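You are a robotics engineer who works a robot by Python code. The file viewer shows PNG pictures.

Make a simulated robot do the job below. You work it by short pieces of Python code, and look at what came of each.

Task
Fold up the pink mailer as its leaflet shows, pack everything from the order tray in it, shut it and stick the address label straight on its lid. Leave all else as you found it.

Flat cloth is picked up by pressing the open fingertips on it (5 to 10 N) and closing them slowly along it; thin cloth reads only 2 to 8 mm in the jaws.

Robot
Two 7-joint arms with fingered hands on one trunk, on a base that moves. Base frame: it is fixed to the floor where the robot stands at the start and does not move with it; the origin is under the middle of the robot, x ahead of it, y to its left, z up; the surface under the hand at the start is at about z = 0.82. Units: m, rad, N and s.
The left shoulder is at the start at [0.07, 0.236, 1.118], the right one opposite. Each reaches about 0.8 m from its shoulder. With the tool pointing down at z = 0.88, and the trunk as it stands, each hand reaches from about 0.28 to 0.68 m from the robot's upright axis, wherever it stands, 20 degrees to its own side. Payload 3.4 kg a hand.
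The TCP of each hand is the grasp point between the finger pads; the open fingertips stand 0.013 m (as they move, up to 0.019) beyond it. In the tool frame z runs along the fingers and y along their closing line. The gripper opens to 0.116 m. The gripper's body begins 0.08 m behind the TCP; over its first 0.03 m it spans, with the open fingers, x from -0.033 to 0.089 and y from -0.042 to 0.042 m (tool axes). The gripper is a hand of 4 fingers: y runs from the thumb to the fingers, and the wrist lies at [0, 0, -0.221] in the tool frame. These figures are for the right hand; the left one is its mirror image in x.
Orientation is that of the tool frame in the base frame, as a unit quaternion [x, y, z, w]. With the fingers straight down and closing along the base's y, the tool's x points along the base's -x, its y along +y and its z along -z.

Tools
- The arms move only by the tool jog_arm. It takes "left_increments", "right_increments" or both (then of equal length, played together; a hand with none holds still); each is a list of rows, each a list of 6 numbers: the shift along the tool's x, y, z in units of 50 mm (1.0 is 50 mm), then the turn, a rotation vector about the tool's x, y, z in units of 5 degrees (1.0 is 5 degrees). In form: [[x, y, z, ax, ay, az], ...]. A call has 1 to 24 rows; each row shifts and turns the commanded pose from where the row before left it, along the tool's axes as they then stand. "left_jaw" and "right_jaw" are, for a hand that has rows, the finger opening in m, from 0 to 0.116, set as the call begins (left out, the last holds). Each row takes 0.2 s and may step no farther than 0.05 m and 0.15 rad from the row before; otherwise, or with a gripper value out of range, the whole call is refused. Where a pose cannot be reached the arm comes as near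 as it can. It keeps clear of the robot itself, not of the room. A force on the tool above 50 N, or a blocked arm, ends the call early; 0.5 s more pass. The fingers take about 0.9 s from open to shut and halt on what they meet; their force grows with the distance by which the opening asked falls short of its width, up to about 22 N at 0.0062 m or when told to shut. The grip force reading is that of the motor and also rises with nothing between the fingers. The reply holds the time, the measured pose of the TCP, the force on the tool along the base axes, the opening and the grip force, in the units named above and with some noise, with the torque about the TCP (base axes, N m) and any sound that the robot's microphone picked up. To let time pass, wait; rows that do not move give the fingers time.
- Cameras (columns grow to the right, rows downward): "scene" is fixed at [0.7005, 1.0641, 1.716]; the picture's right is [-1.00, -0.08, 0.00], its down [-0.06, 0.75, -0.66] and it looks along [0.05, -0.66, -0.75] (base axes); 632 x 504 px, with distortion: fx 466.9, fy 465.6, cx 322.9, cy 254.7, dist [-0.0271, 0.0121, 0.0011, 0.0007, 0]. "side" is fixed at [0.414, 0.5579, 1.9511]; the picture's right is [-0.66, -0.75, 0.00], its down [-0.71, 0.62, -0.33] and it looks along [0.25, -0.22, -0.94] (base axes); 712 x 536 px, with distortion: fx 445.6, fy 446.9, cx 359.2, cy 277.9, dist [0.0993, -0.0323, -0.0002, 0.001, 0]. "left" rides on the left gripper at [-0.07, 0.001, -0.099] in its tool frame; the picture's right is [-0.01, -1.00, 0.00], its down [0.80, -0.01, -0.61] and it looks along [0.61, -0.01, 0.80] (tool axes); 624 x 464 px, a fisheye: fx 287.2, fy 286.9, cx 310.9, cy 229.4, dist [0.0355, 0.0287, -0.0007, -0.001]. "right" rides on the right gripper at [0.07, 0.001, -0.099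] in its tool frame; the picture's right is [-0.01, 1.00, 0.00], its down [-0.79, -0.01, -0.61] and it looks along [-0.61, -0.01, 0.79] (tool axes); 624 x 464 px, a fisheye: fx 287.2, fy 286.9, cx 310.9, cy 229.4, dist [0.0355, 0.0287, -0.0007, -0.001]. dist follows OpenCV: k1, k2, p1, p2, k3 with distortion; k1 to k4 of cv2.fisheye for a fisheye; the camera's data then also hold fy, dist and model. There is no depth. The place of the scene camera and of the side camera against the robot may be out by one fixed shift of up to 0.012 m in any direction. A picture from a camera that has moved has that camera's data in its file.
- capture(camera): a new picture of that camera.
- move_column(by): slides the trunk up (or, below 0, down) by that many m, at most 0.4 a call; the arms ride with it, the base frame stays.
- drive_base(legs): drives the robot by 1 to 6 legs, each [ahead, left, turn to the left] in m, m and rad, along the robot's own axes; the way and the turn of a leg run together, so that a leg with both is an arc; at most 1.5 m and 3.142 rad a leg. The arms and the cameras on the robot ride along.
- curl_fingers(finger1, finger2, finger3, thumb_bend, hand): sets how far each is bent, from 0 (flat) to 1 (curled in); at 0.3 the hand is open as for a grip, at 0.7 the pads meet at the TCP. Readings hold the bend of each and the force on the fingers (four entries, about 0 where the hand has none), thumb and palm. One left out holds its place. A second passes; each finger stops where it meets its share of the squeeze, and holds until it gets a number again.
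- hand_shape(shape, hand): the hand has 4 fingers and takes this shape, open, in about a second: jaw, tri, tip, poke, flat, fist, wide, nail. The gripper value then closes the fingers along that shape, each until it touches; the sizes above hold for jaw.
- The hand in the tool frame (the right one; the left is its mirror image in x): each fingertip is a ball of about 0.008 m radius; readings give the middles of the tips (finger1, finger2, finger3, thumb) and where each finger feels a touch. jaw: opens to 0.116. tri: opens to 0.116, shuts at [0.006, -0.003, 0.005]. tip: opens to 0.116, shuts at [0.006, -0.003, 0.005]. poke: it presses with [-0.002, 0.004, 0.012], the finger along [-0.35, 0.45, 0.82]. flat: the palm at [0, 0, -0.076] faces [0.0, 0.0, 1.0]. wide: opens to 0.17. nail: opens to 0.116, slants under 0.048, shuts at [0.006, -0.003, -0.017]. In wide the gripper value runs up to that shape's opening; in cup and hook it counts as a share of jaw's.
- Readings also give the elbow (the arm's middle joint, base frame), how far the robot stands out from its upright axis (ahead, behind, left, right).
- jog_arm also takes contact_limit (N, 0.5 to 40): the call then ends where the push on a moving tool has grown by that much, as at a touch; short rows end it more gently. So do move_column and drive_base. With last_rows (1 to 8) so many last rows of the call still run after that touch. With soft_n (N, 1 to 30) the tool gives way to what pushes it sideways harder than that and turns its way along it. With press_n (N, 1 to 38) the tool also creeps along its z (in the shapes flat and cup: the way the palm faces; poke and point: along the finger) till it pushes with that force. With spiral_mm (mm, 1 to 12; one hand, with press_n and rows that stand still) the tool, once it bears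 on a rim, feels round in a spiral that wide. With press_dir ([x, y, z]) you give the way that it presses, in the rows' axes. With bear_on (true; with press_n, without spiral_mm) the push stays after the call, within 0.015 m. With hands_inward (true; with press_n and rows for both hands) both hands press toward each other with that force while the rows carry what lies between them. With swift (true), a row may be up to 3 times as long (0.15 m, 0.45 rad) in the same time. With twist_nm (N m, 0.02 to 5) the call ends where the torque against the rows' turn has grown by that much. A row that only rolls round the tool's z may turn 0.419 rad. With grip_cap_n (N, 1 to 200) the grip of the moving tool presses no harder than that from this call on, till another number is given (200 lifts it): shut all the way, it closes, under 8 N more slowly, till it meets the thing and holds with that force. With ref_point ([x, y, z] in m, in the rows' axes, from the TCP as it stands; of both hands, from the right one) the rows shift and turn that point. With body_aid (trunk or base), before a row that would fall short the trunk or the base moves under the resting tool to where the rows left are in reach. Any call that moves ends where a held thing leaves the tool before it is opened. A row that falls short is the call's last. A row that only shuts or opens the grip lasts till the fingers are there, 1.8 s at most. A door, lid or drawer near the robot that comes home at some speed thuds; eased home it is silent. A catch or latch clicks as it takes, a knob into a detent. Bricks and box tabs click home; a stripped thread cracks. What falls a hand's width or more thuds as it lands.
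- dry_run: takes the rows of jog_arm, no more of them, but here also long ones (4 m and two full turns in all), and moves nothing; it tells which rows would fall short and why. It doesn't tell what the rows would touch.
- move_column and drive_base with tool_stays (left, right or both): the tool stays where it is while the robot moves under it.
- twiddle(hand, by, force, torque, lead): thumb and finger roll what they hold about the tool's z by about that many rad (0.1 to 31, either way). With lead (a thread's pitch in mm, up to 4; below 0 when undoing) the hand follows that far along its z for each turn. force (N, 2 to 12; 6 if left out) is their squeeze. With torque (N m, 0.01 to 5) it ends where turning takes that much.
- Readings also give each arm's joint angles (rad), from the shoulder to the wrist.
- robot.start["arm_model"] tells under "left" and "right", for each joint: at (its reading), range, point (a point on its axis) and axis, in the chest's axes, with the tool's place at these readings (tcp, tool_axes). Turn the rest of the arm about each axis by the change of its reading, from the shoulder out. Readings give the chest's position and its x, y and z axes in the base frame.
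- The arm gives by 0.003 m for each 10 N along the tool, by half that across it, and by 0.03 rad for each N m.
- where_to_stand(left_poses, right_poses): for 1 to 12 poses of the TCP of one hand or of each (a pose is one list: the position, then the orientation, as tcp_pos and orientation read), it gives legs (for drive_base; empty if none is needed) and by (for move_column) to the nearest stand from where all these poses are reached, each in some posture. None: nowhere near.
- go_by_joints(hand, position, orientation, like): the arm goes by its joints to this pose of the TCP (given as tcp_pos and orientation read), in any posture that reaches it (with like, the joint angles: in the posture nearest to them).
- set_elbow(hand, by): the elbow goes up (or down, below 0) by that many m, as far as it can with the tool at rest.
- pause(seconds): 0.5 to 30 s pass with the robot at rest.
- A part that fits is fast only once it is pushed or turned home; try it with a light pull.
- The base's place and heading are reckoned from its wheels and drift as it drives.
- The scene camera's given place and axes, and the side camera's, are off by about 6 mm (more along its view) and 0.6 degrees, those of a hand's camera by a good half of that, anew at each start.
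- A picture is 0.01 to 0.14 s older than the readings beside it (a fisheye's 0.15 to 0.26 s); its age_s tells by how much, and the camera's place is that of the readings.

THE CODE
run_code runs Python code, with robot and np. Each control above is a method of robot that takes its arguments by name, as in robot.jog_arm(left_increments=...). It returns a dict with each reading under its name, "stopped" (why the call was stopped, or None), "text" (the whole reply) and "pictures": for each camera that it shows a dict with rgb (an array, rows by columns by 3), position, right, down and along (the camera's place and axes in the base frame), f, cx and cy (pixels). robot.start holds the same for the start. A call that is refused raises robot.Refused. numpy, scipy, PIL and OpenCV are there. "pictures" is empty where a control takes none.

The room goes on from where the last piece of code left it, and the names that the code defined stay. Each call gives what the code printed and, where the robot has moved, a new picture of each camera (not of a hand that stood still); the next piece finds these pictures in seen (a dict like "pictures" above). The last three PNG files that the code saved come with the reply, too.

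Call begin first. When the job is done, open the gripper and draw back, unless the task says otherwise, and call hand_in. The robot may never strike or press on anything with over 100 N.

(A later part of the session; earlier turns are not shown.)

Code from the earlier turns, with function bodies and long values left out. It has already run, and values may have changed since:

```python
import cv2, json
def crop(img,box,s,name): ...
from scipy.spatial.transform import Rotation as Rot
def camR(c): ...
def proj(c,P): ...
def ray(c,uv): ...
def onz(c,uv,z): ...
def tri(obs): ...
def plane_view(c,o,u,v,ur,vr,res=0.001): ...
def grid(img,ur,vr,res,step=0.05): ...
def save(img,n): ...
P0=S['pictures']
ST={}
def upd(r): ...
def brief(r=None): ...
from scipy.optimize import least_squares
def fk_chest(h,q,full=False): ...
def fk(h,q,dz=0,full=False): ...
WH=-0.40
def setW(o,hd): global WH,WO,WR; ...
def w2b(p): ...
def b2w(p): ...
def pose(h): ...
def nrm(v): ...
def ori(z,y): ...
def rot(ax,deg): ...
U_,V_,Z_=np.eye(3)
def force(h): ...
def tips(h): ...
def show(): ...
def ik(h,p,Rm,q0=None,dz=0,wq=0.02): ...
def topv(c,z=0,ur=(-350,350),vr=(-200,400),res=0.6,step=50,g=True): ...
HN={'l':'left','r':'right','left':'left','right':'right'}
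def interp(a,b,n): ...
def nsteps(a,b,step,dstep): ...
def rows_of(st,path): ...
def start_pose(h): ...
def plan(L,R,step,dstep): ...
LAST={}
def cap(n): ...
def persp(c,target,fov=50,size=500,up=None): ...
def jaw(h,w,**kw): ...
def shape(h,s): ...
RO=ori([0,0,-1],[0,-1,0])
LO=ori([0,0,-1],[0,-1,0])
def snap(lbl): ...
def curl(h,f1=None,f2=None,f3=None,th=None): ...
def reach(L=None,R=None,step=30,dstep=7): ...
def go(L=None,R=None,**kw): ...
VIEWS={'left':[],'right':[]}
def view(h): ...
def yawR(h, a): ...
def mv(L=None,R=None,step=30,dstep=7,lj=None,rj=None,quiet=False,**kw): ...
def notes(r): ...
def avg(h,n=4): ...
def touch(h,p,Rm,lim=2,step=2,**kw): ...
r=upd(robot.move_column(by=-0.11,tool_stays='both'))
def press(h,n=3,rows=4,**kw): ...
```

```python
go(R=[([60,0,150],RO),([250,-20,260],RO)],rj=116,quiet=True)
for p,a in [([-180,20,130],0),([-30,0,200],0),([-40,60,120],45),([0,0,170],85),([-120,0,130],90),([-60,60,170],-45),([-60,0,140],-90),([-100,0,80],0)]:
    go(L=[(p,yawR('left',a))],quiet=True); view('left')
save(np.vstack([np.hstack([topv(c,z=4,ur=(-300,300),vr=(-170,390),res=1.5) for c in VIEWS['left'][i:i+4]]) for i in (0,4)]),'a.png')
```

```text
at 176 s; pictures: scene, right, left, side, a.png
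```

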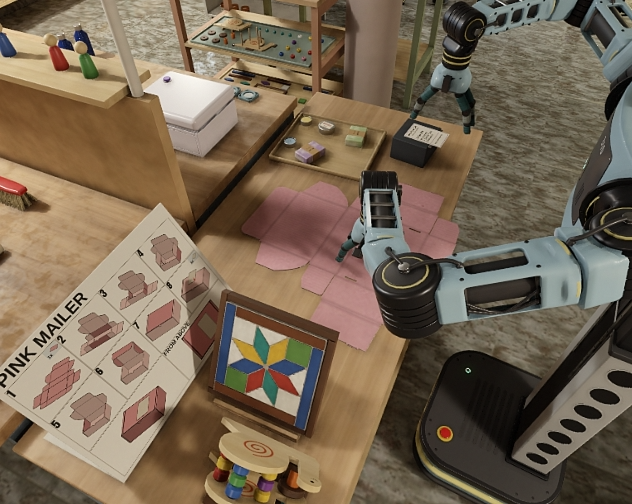

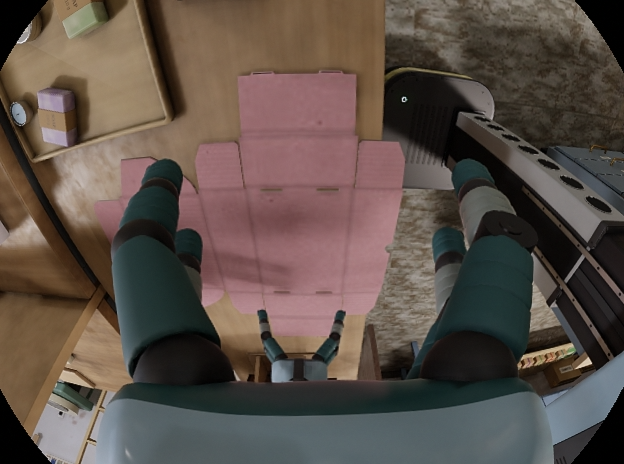

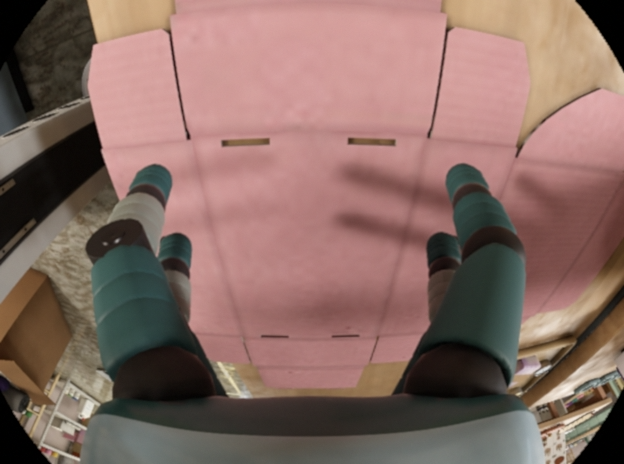

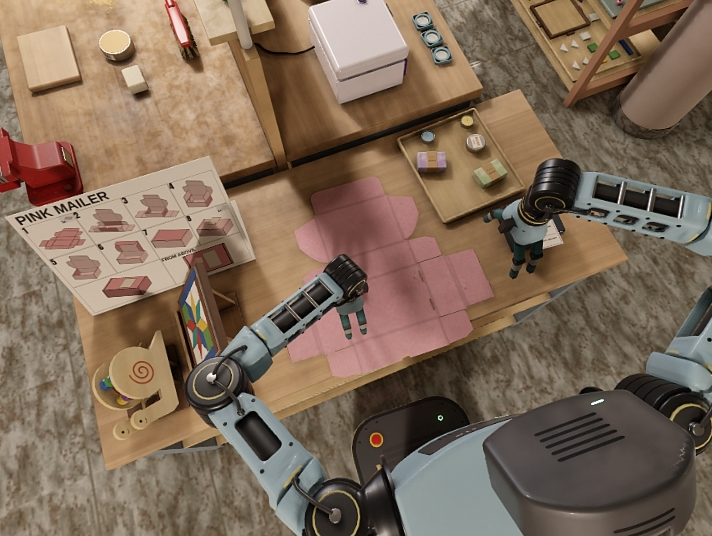

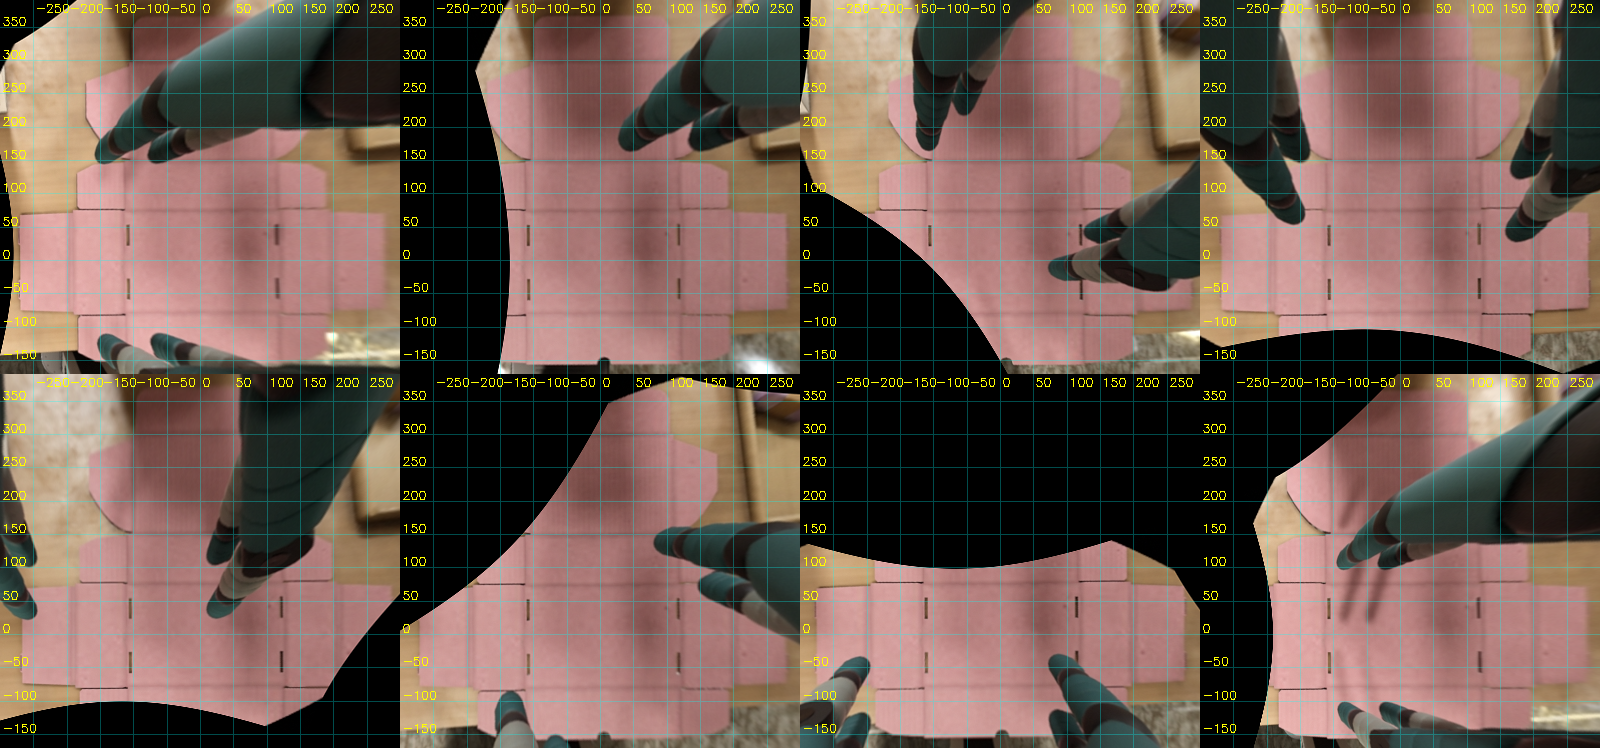

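```python
def pinkness(im):
    f=im.astype(np.float32)+1; s=f.sum(2)
    return np.clip(((f[...,2]-f[...,1])/s+0.05)/0.05,0,1)*np.clip((s-150)/150,0,1)
FE={'s1':(113,38),'s2':(113,-42),'s3':(-111,38),'s4':(-111,-42),'c1':(276,70),'c2':(276,-74),'c3':(-272,70),'c4':(-272,-74),
    'e1':(189,76),'e2':(-186,76),'e3':(189,-78),'e4':(-186,-78),'n1':(112,151),'n2':(-108,151),'t1':(174,270),'t2':(-171,270),'k1':(187,135),'k2':(-184,135)}
def patch(c,uv,h,z=4,res=0.5):
    return topv(c,z=z,ur=(uv[0]-h,uv[0]+h-0.01),vr=(uv[1]-h+0.01,uv[1]+h),res=res,g=False)
allv=[('left',c) for c in VIEWS['left']]+[('right',c) for c in VIEWS['right']]
ref=seen['right']
OBS=[]
for k,uv in FE.items():
    # reference: the most overhead, unoccluded view
    best=None
    for h,c in allv:
        pt=patch(c,uv,20); s=pt.astype(int).sum(2); teal=((pt[...,0]<pt[...,1])&(s<300)).mean()+(s==0).mean()
        d=b2w(c['position'])-[*uv,0]; sc_=np.linalg.norm(d)/(d[2]/np.linalg.norm(d))**2*(1 if h=='right' else 1.3)
        if teal<0.005 and (best is None or sc_<best[0]): best=(sc_,pt)
    if best is None: continue
    T=cv2.GaussianBlur(pinkness(best[1]),(0,0),2)
    for i,(h,c) in enumerate(allv+[('side',seen['side']),('scene',P0['scene'])]):
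        H=32 if h in('left','right') else 44
        pt=patch(c,uv,H); s=pt.astype(int).sum(2)
        if ((pt[...,0]<pt[...,1])&(s<300)).mean()+(s==0).mean()>0.02: continue
        m=cv2.matchTemplate(cv2.GaussianBlur(pinkness(pt),(0,0),2),T,cv2.TM_CCOEFF_NORMED); _,v,_,loc=cv2.minMaxLoc(m)
        if v<0.85: continue
        q=np.array([uv[0]+(loc[0]*0.5-(H-20)),uv[1]-(loc[1]*0.5-(H-20)),4])
        OBS.append((k,h,c,proj(c,w2b(q)),i))
print(len(OBS),{h:sum(o[1]==h for o in OBS) for h in ['left','right','side','scene']})
def corr(c,x):
    c=dict(c); M=camR(c); c['position']=c['position']+M.T@x[:3]/1000
    M2=Rot.from_rotvec(np.radians(x[3:6])).as_matrix()@M; c['right'],c['down'],c['along']=M2; return c
keys=sorted({o[0] for o in OBS}); cams=['left','right','side','scene']
def res(x):
    out=[]
    for k,h,c,px,i in OBS:
        j=keys.index(k); cc=corr(c,x[6*cams.index(h):6*cams.index(h)+6])
        out+=list(proj(cc,w2b([*x[25+2*j:27+2*j],x[24]]))-px)
    pri=np.r_[[0.5/3]*3,[0.5/0.35]*3,[0.5/3]*3,[0.5/0.35]*3,[0.5/12]*3,[0.5/0.6]*3,[0.5/12]*3,[0.5/0.6]*3]
    return np.r_[out,x[:24]*pri,(x[24]-4)*0.5]
x0=np.r_[np.zeros(24),4,np.ravel([FE[k] for k in keys])]
s=least_squares(res,x0,loss='soft_l1',f_scale=0.7)
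print(np.sqrt((res(x0)**2).mean()),np.sqrt((s.fun**2).mean()),np.median(abs(s.fun)))
print(s.x[:24].reshape(4,6),s.x[24])
CAL={h:s.x[6*i:6*i+6] for i,h in enumerate(cams)}
for j,k in enumerate(keys): print(k,s.x[25+2*j:27+2*j].round(1))
```

```text
168 {'left': 76, 'right': 63, 'side': 12, 'scene': 17}
2.6900319441919227 1.1211203689126632 0.3927347339627545
[[ 0.6769 -1.4763  2.1589  0.2491 -0.1428 -0.3683]
 [-3.113   1.1421  1.8467  0.1357 -0.3199  0.2087]
 [13.1771 -3.0255 10.6168  0.3961 -0.1963 -0.0841]
 [ 5.8643 -3.682   9.6508  0.3842 -0.203   0.0583]] 4.265875081692523
c1 [273.9  68.6]
c2 [278.5 -70.4]
c3 [-264.5   69.5]
c4 [-272.7  -72.4]
e1 [186.3  78.1]
e2 [-184.6   77.2]
e3 [192.2 -74.8]
e4 [-187.8  -76. ]
k1 [184.2 136.6]
k2 [-182.5  134.5]
n1 [108.1 154. ]
n2 [-106.6  152.1]
s1 [113.4  41.8]
s2 [116.2 -39.4]
s3 [-111.2   38.5]
s4 [-111.6  -40.5]
t1 [171.  268.9]
t2 [-173.   265.8]
at 176 s; pictures: none, as the robot has not moved
```

```python
def cap(n):
    c=corr(robot.capture(camera=n)['pictures'][n],CAL[n]); c['name']=n; return c
def sn(n): return corr(seen[n],CAL[n])
ur=(-300,300);vr=(-170,390)
st=[]
for h,c in allv:
    im=topv(corr(c,CAL[h]),z=4.2,ur=ur,vr=vr,res=0.4,g=False).astype(np.float32)
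    s_=im.sum(2); bad=((im[...,0]<im[...,1]+8)|(s_<30)).astype(np.uint8)
    bad=cv2.morphologyEx(bad,cv2.MORPH_OPEN,np.ones((15,15),np.uint8)); bad=cv2.dilate(bad,np.ones((41,41),np.uint8))>0
    im*=(190/np.median(im[~bad][:,0])); im[bad]=np.nan; st.append(im)
import warnings; warnings.simplefilter('ignore')
comp=np.nan_to_num(np.nanmedian(np.array(st),0)).clip(0,255).astype(np.uint8)
save(grid(comp,np.array(ur)/1000,np.array(vr)/1000,0.0004,0.05),'a.png')
g=comp.astype(float)[...,1]
def prof_u(v0,v1):
    a=g[int((vr[1]-v1)/0.4):int((vr[1]-v0)/0.4)].mean(0); return a
def prof_v(u0,u1):
    return g[:,int((u0-ur[0])/0.4):int((u1-ur[0])/0.4)].mean(1)
from scipy.signal import find_peaks
from scipy.ndimage import gaussian_filter1d as gf
def dips(a,o,sg): 
    b=gf(a,15)-gf(a,2); pk,_=find_peaks(b,height=1.0); return [(round(o+sg*i*0.4,1),round(b[i],1)) for i in pk]
for v in [(-140,-90),(-70,-58),(-20,20),(30,50),(-50,-30),(90,130),(200,260)]: print('v',v,dips(prof_u(*v),ur[0],1))
for u in [(-95,-55),(55,95),(130,170),(-170,-130)]: print('u',u,dips(prof_v(*u),vr[1],-1))
```

```text
v (-140, -90) [(np.float64(-264.8), np.float64(1.4)), (np.float64(-237.6), np.float64(1.6)), (np.float64(-208.4), np.float64(1.4)), (np.float64(-197.2), np.float64(1.7)), (np.float64(-185.6), np.float64(6.3)), (np.float64(-164.0), np.float64(1.1)), (np.float64(-112.0), np.float64(9.2)), (np.float64(-94.8), np.float64(1.0)), (np.float64(-19.6), np.float64(1.1)), (np.float64(29.6), np.float64(1.2)), (np.float64(118.4), np.float64(7.3)), (np.float64(194.0), np.float64(4.1)), (np.float64(198.0), np.float64(3.0)), (np.float64(207.2), np.float64(1.0)), (np.float64(213.2), np.float64(2.4)), (np.float64(228.0), np.float64(2.2)), (np.float64(231.2), np.float64(1.4)), (np.float64(268.4), np.float64(2.5)),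 (np.float64(289.6), np.float64(3.9))]
v (-70, -58) [(np.float64(-270.0), np.float64(6.7)), (np.float64(-229.2), np.float64(1.7)), (np.float64(-196.0), np.float64(5.9)), (np.float64(-189.2), np.float64(4.7)), (np.float64(-165.6), np.float64(1.0)), (np.float64(-114.4), np.float64(10.5)), (np.float64(-48.4), np.float64(1.1)), (np.float64(21.6), np.float64(1.0)), (np.float64(67.6), np.float64(2.2)), (np.float64(121.2), np.float64(7.3)), (np.float64(197.6), np.float64(4.1)), (np.float64(204.0), np.float64(3.5)), (np.float64(230.8), np.float64(1.4)), (np.float64(258.8), np.float64(1.2)), (np.float64(278.4), np.float64(3.6))]
v (-20, 20) [(np.float64(-270.0), np.float64(7.3)), (np.float64(-196.0), np.float64(5.0)), (np.float64(-189.2), np.float64(5.5)), (np.float64(-114.4), np.float64(7.5)), (np.float64(-40.4), np.float64(1.1)), (np.float64(51.2), np.float64(1.4)), (np.float64(60.4), np.float64(4.3)), (np.float64(102.8), np.float64(1.8)), (np.float64(121.6), np.float64(6.8)), (np.float64(196.4), np.float64(4.6)), (np.float64(202.8), np.float64(4.8)), (np.float64(278.0), np.float64(7.3))]
v (30, 50) [(np.float64(-270.4), np.float64(17.6)), (np.float64(-195.2), np.float64(4.8)), (np.float64(-189.2), np.float64(5.9)), (np.float64(-131.2), np.float64(1.1)), (np.float64(-108.0), np.float64(38.7)), (np.float64(-32.0), np.float64(1.0)), (np.float64(58.0), np.float64(3.7)), (np.float64(64.8), np.float64(1.9)), (np.float64(66.4), np.float64(1.9)), (np.float64(98.0), np.float64(3.4)), (np.float64(115.2), np.float64(31.5)), (np.float64(194.8), np.float64(3.9)), (np.float64(203.2), np.float64(3.6)), (np.float64(278.4), np.float64(9.2))]
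v (-50, -30) [(np.float64(-270.0), np.float64(20.1)), (np.float64(-234.0), np.float64(1.2)), (np.float64(-213.2), np.float64(1.4)), (np.float64(-196.8), np.float64(6.0)), (np.float64(-188.4), np.float64(4.6)), (np.float64(-108.4), np.float64(41.1)), (np.float64(-88.0), np.float64(1.1)), (np.float64(-49.2), np.float64(1.0)), (np.float64(64.4), np.float64(1.9)), (np.float64(72.8), np.float64(2.0)), (np.float64(114.8), np.float64(33.5)), (np.float64(195.2), np.float64(4.4)), (np.float64(202.8), np.float64(3.4)), (np.float64(262.4), np.float64(1.4)), (np.float64(278.4), np.float64(9.6))]
v (90, 130) [(np.float64(-278.0), np.float64(1.9)), (np.float64(-273.2), np.float64(2.5)), (np.float64(-186.0), np.float64(4.0)), (np.float64(-172.4), np.float64(1.7)), (np.float64(-164.8), np.float64(1.6)), (np.float64(-141.6), np.float64(1.0)), (np.float64(-134.8), np.float64(1.2)), (np.float64(-111.2), np.float64(10.8)), (np.float64(2.0), np.float64(1.7)), (np.float64(43.6), np.float64(1.2)), (np.float64(55.6), np.float64(1.5)), (np.float64(74.0), np.float64(1.2)), (np.float64(117.6), np.float64(8.5)), (np.float64(167.2), np.float64(1.2)), (np.float64(191.6), np.float64(5.7))]
v (200, 260) [(np.float64(-285.6), np.float64(23.7)), (np.float64(-235.6), np.float64(1.1)), (np.float64(-185.2), np.float64(2.1)), (np.float64(-170.4), np.float64(5.9)), (np.float64(-102.4), np.float64(8.1)), (np.float64(-85.6), np.float64(1.1)), (np.float64(-76.8), np.float64(1.3)), (np.float64(-69.6), np.float64(2.3)), (np.float64(-62.0), np.float64(1.7)), (np.float64(-53.2), np.float64(2.6)), (np.float64(-23.2), np.float64(6.1)), (np.float64(-16.4), np.float64(1.3)), (np.float64(22.0), np.float64(1.2)), (np.float64(37.2), np.float64(1.4)), (np.float64(45.6), np.float64(3.2)), (np.float64(74.4), np.float64(1.0)),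 (np.float64(90.0), np.float64(1.3)), (np.float64(109.6), np.float64(6.9)), (np.float64(168.8), np.float64(1.1)), (np.float64(175.2), np.float64(3.7)), (np.float64(220.8), np.float64(15.2)), (np.float64(262.0), np.float64(1.3)), (np.float64(266.8), np.float64(1.2))]
u (-95, -55) [(np.float64(370.8), np.float64(5.0)), (np.float64(299.6), np.float64(5.8)), (np.float64(150.4), np.float64(7.9)), (np.float64(101.2), np.float64(1.0)), (np.float64(76.0), np.float64(7.6)), (np.float64(-7.6), np.float64(1.2)), (np.float64(-76.0), np.float64(7.8)), (np.float64(-97.6), np.float64(1.1)), (np.float64(-154.4), np.float64(19.9))]
u (55, 95) [(np.float64(361.2), np.float64(1.7)), (np.float64(358.4), np.float64(1.6)), (np.float64(300.4), np.float64(7.0)), (np.float64(276.0), np.float64(1.5)), (np.float64(206.4), np.float64(1.2)), (np.float64(190.4), np.float64(1.3)), (np.float64(166.8), np.float64(1.0)), (np.float64(150.4), np.float64(9.2)), (np.float64(128.0), np.float64(4.1)), (np.float64(101.2), np.float64(2.5)), (np.float64(96.0), np.float64(1.5)), (np.float64(76.4), np.float64(7.0)), (np.float64(16.0), np.float64(5.1)), (np.float64(-21.2), np.float64(3.0)), (np.float64(-37.2), np.float64(2.9)), (np.float64(-76.4), np.float64(6.9)), (np.float64(-97.6), np.float64(1.5)), (np.float64(-156.8), np.float64(11.3))]
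u (130, 170) [(np.float64(360.0), np.float64(1.1)), (np.float64(333.2), np.float64(1.8)), (np.float64(302.0), np.float64(1.9)), (np.float64(204.0), np.float64(1.5)), (np.float64(165.6), np.float64(1.3)), (np.float64(158.4), np.float64(1.9)), (np.float64(149.2), np.float64(7.3)), (np.float64(78.0), np.float64(40.1)), (np.float64(45.6), np.float64(1.1)), (np.float64(-78.8), np.float64(26.2)), (np.float64(-151.2), np.float64(4.2)), (np.float64(-155.6), np.float64(3.6))]
u (-170, -130) [(np.float64(379.6), np.float64(1.3)), (np.float64(364.4), np.float64(3.6)), (np.float64(335.6), np.float64(3.8)), (np.float64(302.8), np.float64(1.1)), (np.float64(273.6), np.float64(2.4)), (np.float64(268.8), np.float64(1.8)), (np.float64(204.8), np.float64(1.2)), (np.float64(190.8), np.float64(1.1)), (np.float64(186.4), np.float64(1.1)), (np.float64(167.2), np.float64(3.4)), (np.float64(142.8), np.float64(2.6)), (np.float64(77.6), np.float64(41.6)), (np.float64(-79.2), np.float64(36.9)), (np.float64(-150.4), np.float64(10.5))]
at 176 s; pictures: a.png
```

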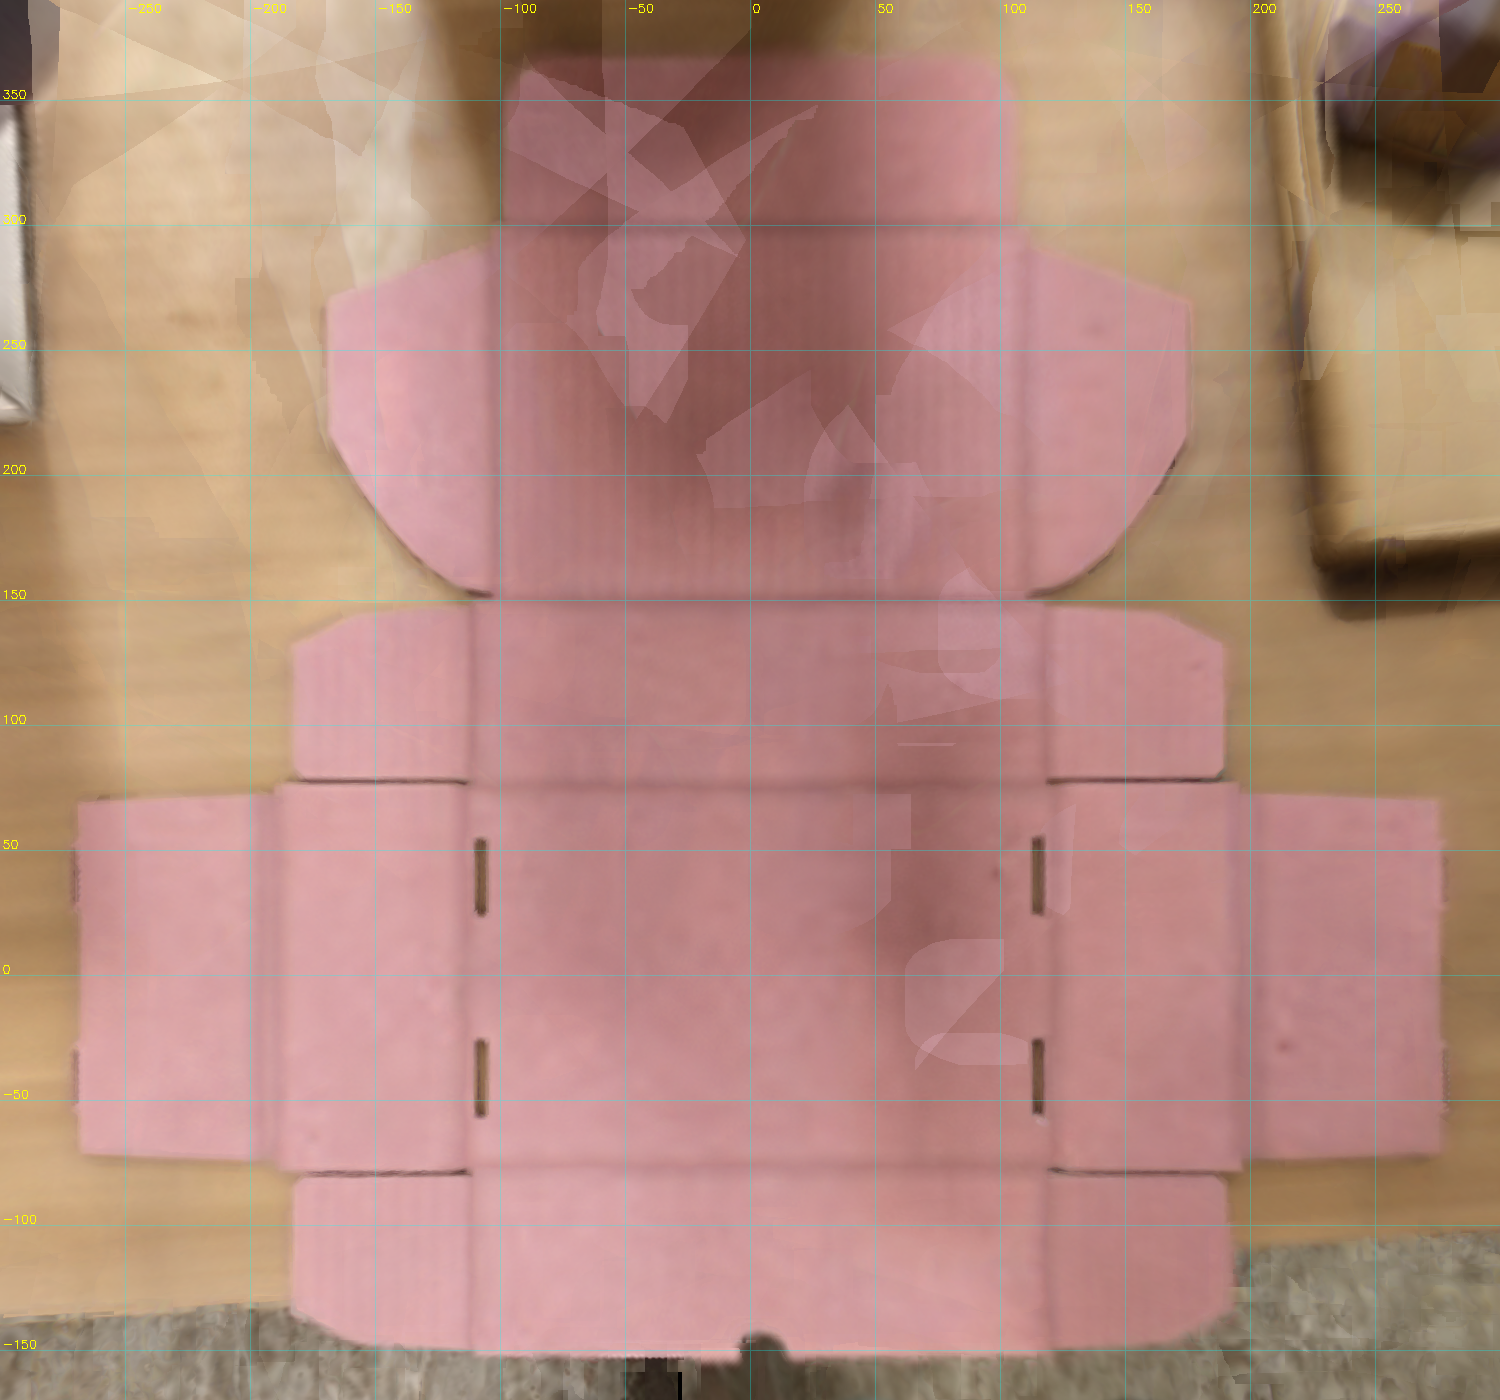

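```python
setW(w2b([3.4,0,2]),WH)
BX={'o':np.zeros(3),'yaw':0.0}
A={k:0.0 for k in ['F','B','FL','FR','BL','BR','SL','SR','PL','PR','IL','IR','LID','T','DL','DR']}
def panels(A=A,BX=BX):
    out={}
    R0=rot(Z_,BX['yaw']); T0=(R0,np.array(BX['o'],float)+[0,0,1.1])
    def hinge(T,pt,ax,a):
        Rh=rot(ax,a); pt=np.array([*pt,0.]); return (T[0]@Rh,T[0]@(pt-Rh@pt)+T[1])
    def add(n,T,poly): out[n]=np.c_[np.array(poly,float),np.zeros(len(poly))]@T[0].T+T[1]; out['T_'+n]=T
    add('base',T0,[(-118,-76),(118,-76),(118,76),(-118,76)])
    TF=hinge(T0,(0,-76),-U_,A['F']); add('F',TF,[(-114.7,-76),(-114.7,-152.5),(-10,-152.5),(0,-143),(10,-152.5),(114.7,-152.5),(114.7,-76)])
    TB=hinge(T0,(0,76),U_,A['B']); add('B',TB,[(-114.7,76),(-114.7,150.4),(114.7,150.4),(114.7,76)])
    TL=hinge(TB,(0,150.4),U_,A['LID']); add('LID',TL,[(-106,150.4),(-106,300),(106,300),(106,150.4)])
    TT=hinge(TL,(0,300),U_,A['T']); add('T',TT,[(-103,300),(-103,350),(-98,362),(-86,367),(86,367),(98,362),(103,350),(103,300)])
    for s,n in((-1,'L'),(1,'R')):
        add('F'+n,hinge(TF,(s*114.7,0),-s*V_,A['F'+n]),[(s*114.7,-80),(s*186.5,-80),(s*186.5,-134),(s*165,-146),(s*114.7,-150)])
        add('B'+n,hinge(TB,(s*114.7,0),-s*V_,A['B'+n]),[(s*114.7,79),(s*186.5,79),(s*186.5,133),(s*165,144),(s*114.7,148)])
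        TS=hinge(T0,(s*118,0),-s*V_,A['S'+n]); add('S'+n,TS,[(s*118,-77),(s*192.5,-77),(s*192.5,77),(s*118,77)])
        TP=hinge(TS,(s*192.5,0),-s*V_,A['P'+n]); add('P'+n,TP,[(s*192.5,-73),(s*199.5,-73),(s*199.5,73),(s*192.5,73)])
        add('I'+n,hinge(TP,(s*199.5,0),-s*V_,A['I'+n]),[(s*199.5,-73),(s*272,-70.5),(s*272,70.5),(s*199.5,73)])
        add('D'+n,hinge(TL,(s*106,0),-s*V_,A['D'+n]),[(s*106,153),(s*120,155),(s*140,168),(s*157,190),(s*172,217),(s*172,270),(s*106,293)])
        for j,v in enumerate((40,-40)): add('slot%s%d'%(n,j),T0,[(s*111.5,v-15),(s*111.5,v+15)])
    return out
def overlay(c,A=A,BX=BX,s=2,box=None,only=None,flip=None,gam=1.0):
    im=cv2.resize(c['rgb'],None,fx=s,fy=s,interpolation=cv2.INTER_CUBIC)
    if gam!=1: im=(255*(im/255.)**gam).astype(np.uint8)
    ov=im.copy()
    for k,P in panels(A,BX).items():
        if k.startswith('T_') or (only is not None and k not in only): continue
        Q=np.vstack([np.linspace(P[i],P[(i+1)%len(P)],12) for i in range(len(P))])
        px=(proj(c,w2b(Q))+0.5)*s-0.5
        cv2.polylines(ov,[np.round(px*8).clip(-1e6,1e6).astype(np.int32)],False,(0,255,0),1,cv2.LINE_AA,3)
    im=cv2.addWeighted(ov,0.6,im,0.4,0)
    if box is not None: im=im[int(box[1]*s):int(box[3]*s),int(box[0]*s):int(box[2]*s)]
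    if flip: im=im[::-1,::-1]
    return np.ascontiguousarray(im)
def at(pt,Rm,tp): return (np.array(pt,float)-Rm@np.array(tp,float),Rm)
go(L=[([-70,25,70],LO),([-70,25,20],LO)],lj=0); jaw('l',0)
press('l',8,8,bear_on=True)
Rt=rot(U_,35)@RO
print(Rt[:,2])
jaw('r',60)
go(R=[([200,-100,200],RO),at([70,-190,60],Rt,[0,38,5]),at([70,-175,-16],Rt,[0,38,5])])
print(tips('right'))
save(overlay(cap('right'),flip=True),'a.png')
```

```text
l p [-69.6  26.7  20.1] err [0.4 1.7 0.1] 0.3deg F [-0.6  0.2 -0.1] w 83.7 ff [0.1, 0.0, 0.1, 0.1, 0.0, 0.1] q [ 1.18  0.42 -1.65  1.41 -1.89  1.28  1.07]
  press>> [] [-69.9  26.   15. ] [-0.  -2.5  6.3] [0.0, 0.0, 0.0, 0.0, 0.0, 0.0]
[ 0.      0.5736 -0.8192]
  r p [  71.7 -147.5    9. ] err [ 1.7 -0.8 -0.9] 0.4deg F [-0.3 -0.3  0. ] w 59.7 ff [0.0, 0.0, 0.0, 0.0, 0.0, 0.0] q [ 1.29  0.25 -2.34  2.17 -2.82  1.51  2.33]
[[  90.4839 -176.6163  -16.6076]
 [  52.9863 -175.7028  -16.871 ]
 [  51.5842 -114.6229   27.3704]
 [  90.5909 -112.8024   26.4903]]
at 186 s; pictures: scene, right, left, side, a.png
```

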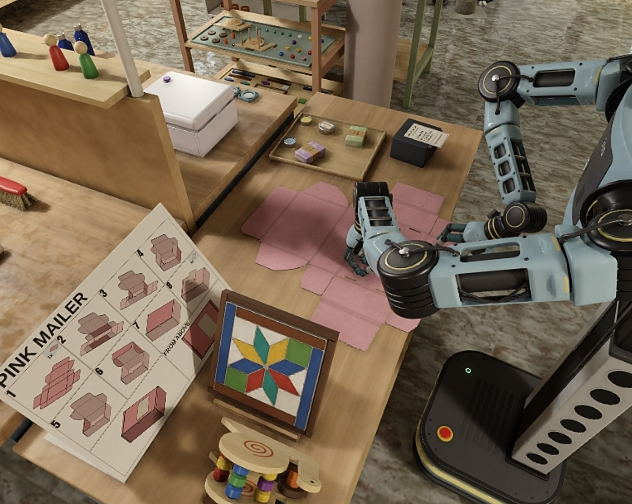

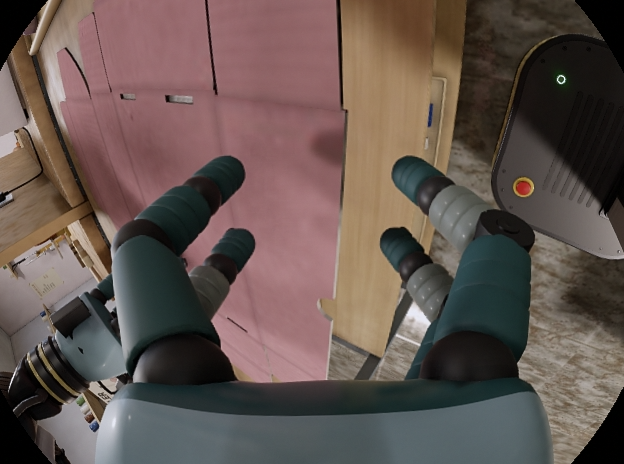

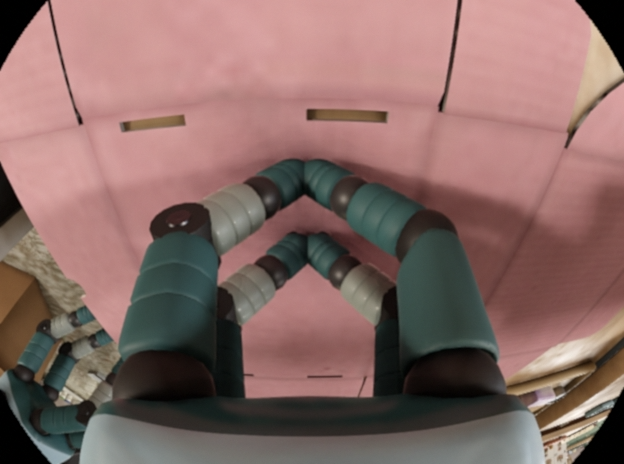

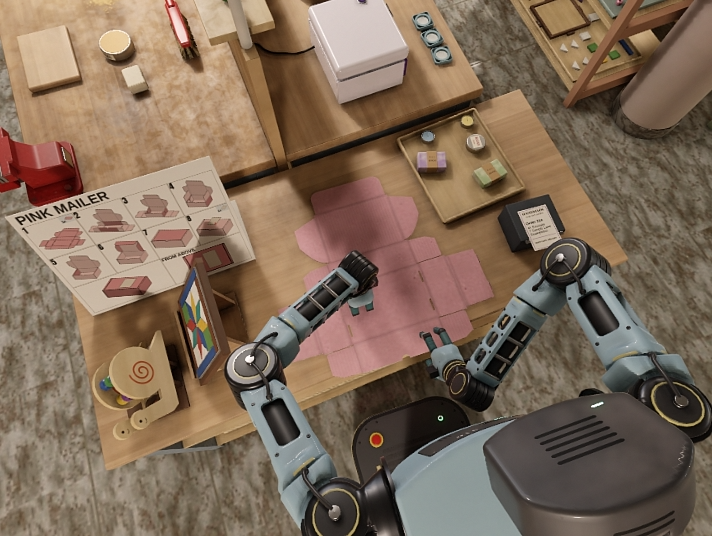

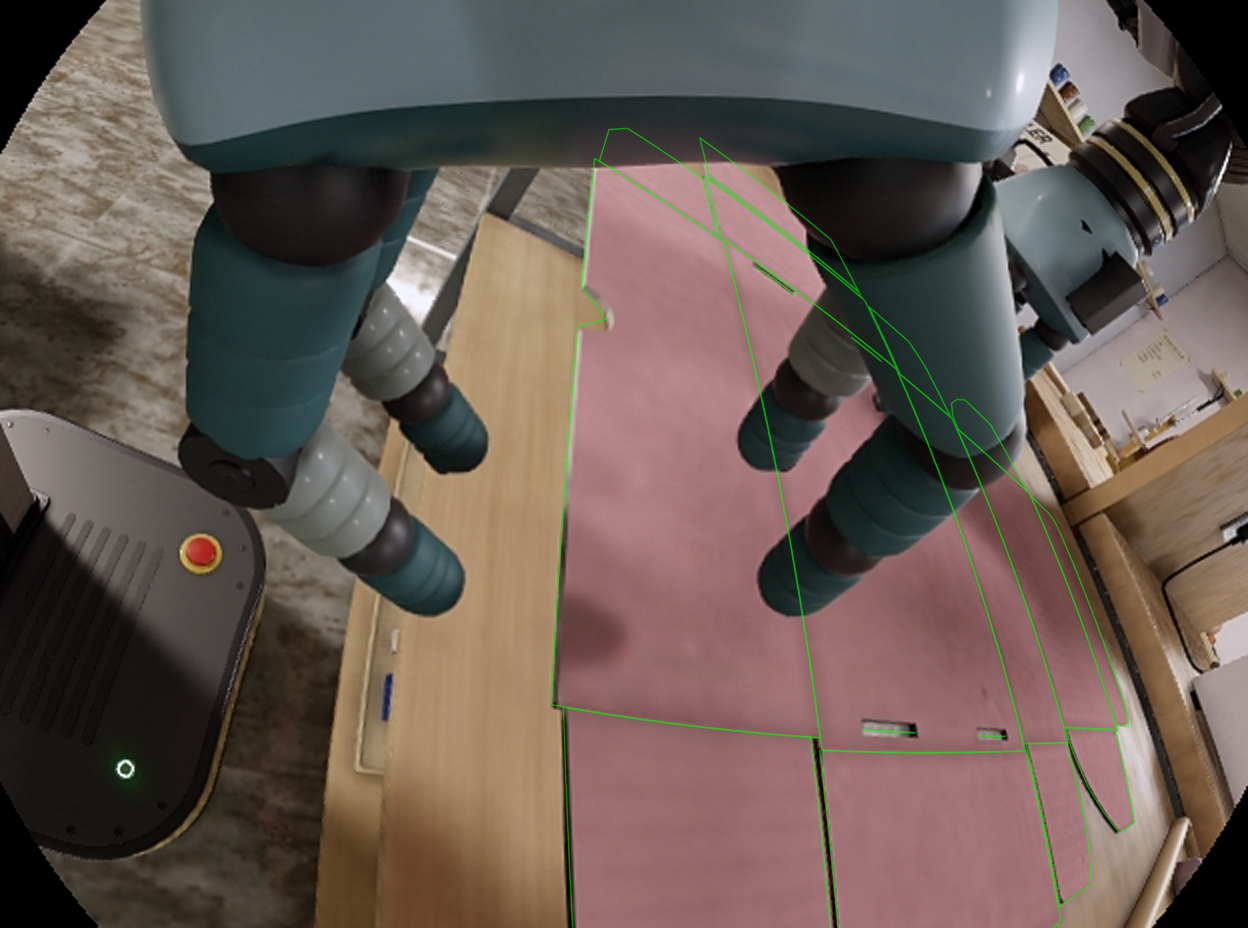

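```python
def fpt(th,r=66,off=9.2,u=70):
    t=np.radians(th); return np.array([u,-76-r*np.cos(t)-off*np.sin(t),1.1+r*np.sin(t)-off*np.cos(t)])
def ftilt(th): return rot(U_,np.interp(th,[0,30,100],[35,35,0]))@RO
def farc(a,b,d=6,**k):
    return [at(fpt(t,**k),ftilt(t),[0,38,5]) for t in np.linspace(a,b,int(abs(b-a)/d)+1)]
go(R=[at([70,-150,-16],Rt,[0,38,5])]+farc(0,45),step=8)
print(avg('right',2)[1],ST['right_finger forces'])
A['F']=45; a=overlay(cap('right'),flip=True,s=1.3)
go(R=farc(45,90),step=8)
print(avg('right',2)[1],ST['right_finger forces'])
A['F']=90; b=overlay(cap('right'),flip=True,s=1.3)
save(np.hstack([a,b]),'a.png')
```

```text
r p [ 71.5 -98.1  64.3] err [ 1.5 -0.3  1.1] 0.7deg F [ 3.  -3.6 -1.3] w 59.7 ff [1.7, 2.8, 0.0, 0.0, 0.1, 0.0] q [ 1.49  0.38 -2.19  2.21 -2.52  1.33  2.1 ]
[ 1.7737 -3.81   -2.6   ] [1.6, 2.7, 0.1, 0.0, 0.0, 0.0]
  r p [ 71.6 -46.9  75.4] err [1.6 0.9 0. ] 0.4deg F [ 2.4 -3.  -1.9] w 60.0 ff [0.3, 3.4, 0.0, 0.1, 0.1, 0.1] q [ 1.57  0.43 -2.02  1.87 -1.81  1.14  1.49]
[ 2.8277 -3.093  -2.6   ] [0.0, 3.5, 0.0, 0.0, 0.0, 0.1]
at 194 s; pictures: scene, right, left, side, a.png
```

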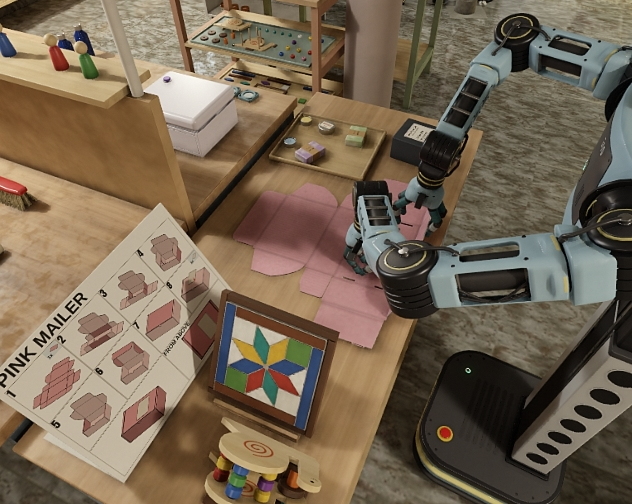

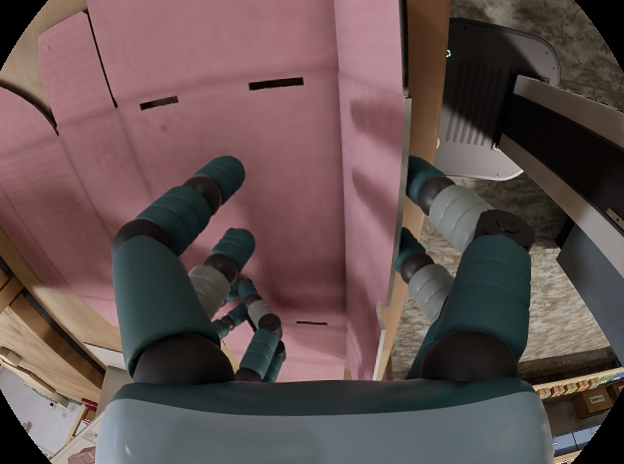

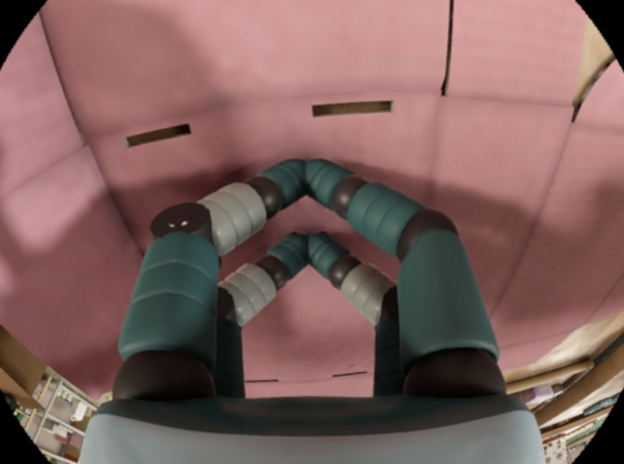

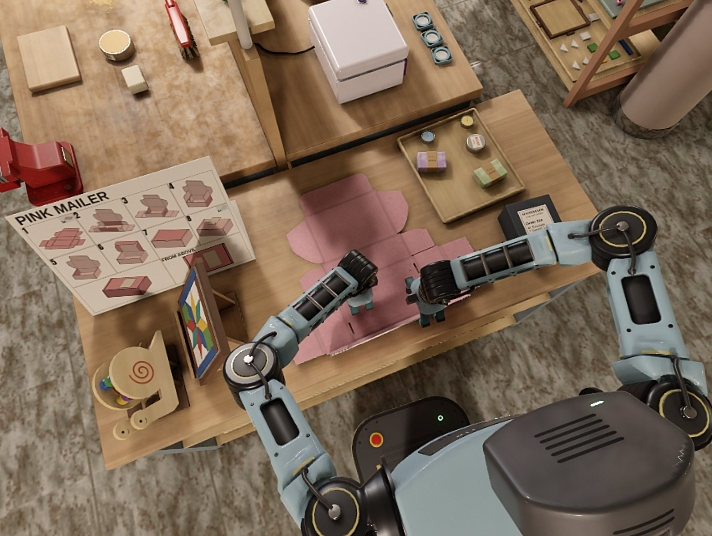

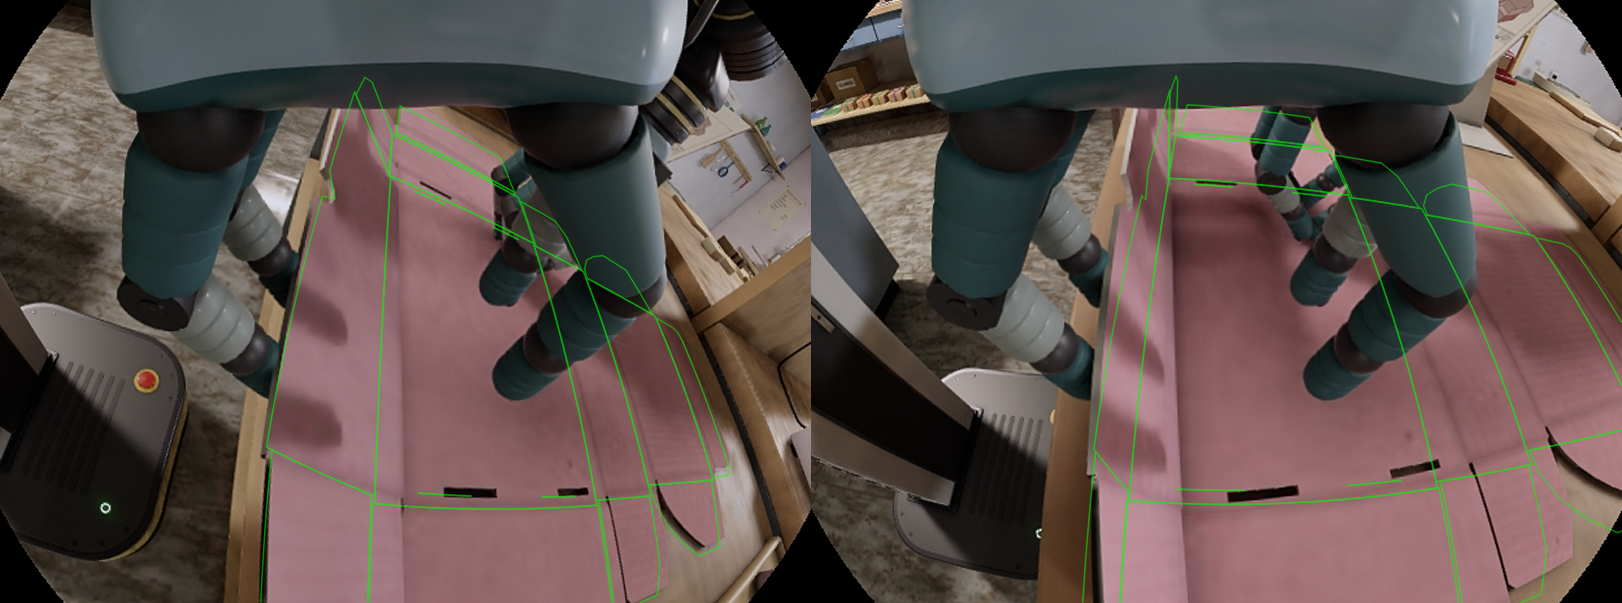

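```python
for t in [80,70,60,50,40]:
    mv(R=[at(fpt(t),ftilt(90),[0,38,5])],step=8,quiet=True); print(t,ST['right_finger forces'],force('right').round(1),force('left').round(1))
go(R=[at(fpt(40)+[20,0,90],RO,[0,38,5])],rj=100)
c=cap('right'); A['F']=50
save(np.hstack([overlay(c,flip=True,s=1.3),cv2.resize(topv(c,z=2,ur=(-200,200),vr=(-150,150),res=0.5),(804,603))]),'a.png')
```

```text
80 [0.0, 2.1, 0.0, 0.0, 0.0, 0.0] [ 1.5 -1.5 -0.9] [-0.6  1.6  6.3]
70 [0.0, 1.0, 0.1, 0.0, 0.1, 0.1] [ 0.7 -1.  -0.7] [0.9 0.9 7.5]
60 [0.0, 0.4, 0.0, 0.0, 0.0, 0.0] [-0.4  0.2 -0.2] [ 0.6 -0.2  8.6]
50 [0.0, 0.1, 0.1, 0.1, 0.0, 0.0] [0.3 0.3 0.1] [-0.4  0.   8.9]
40 [0.1, 0.0, 0.0, 0.0, 0.1, 0.0] [-0.1  0.1  0.8] [ 0.4 -0.8  8.4]
  r p [ 89.5 -94.9 129.1] err [-0.5 -0.4 -2.4] 0.3deg F [-1.   0.2 -0.7] w 99.5 ff [0.0, 0.0, 0.0, 0.0, 0.0, 0.0] q [ 1.68  0.56 -1.97  2.09 -1.66  1.23  1.5 ]
at 201 s; pictures: scene, right, left, side, a.png
```

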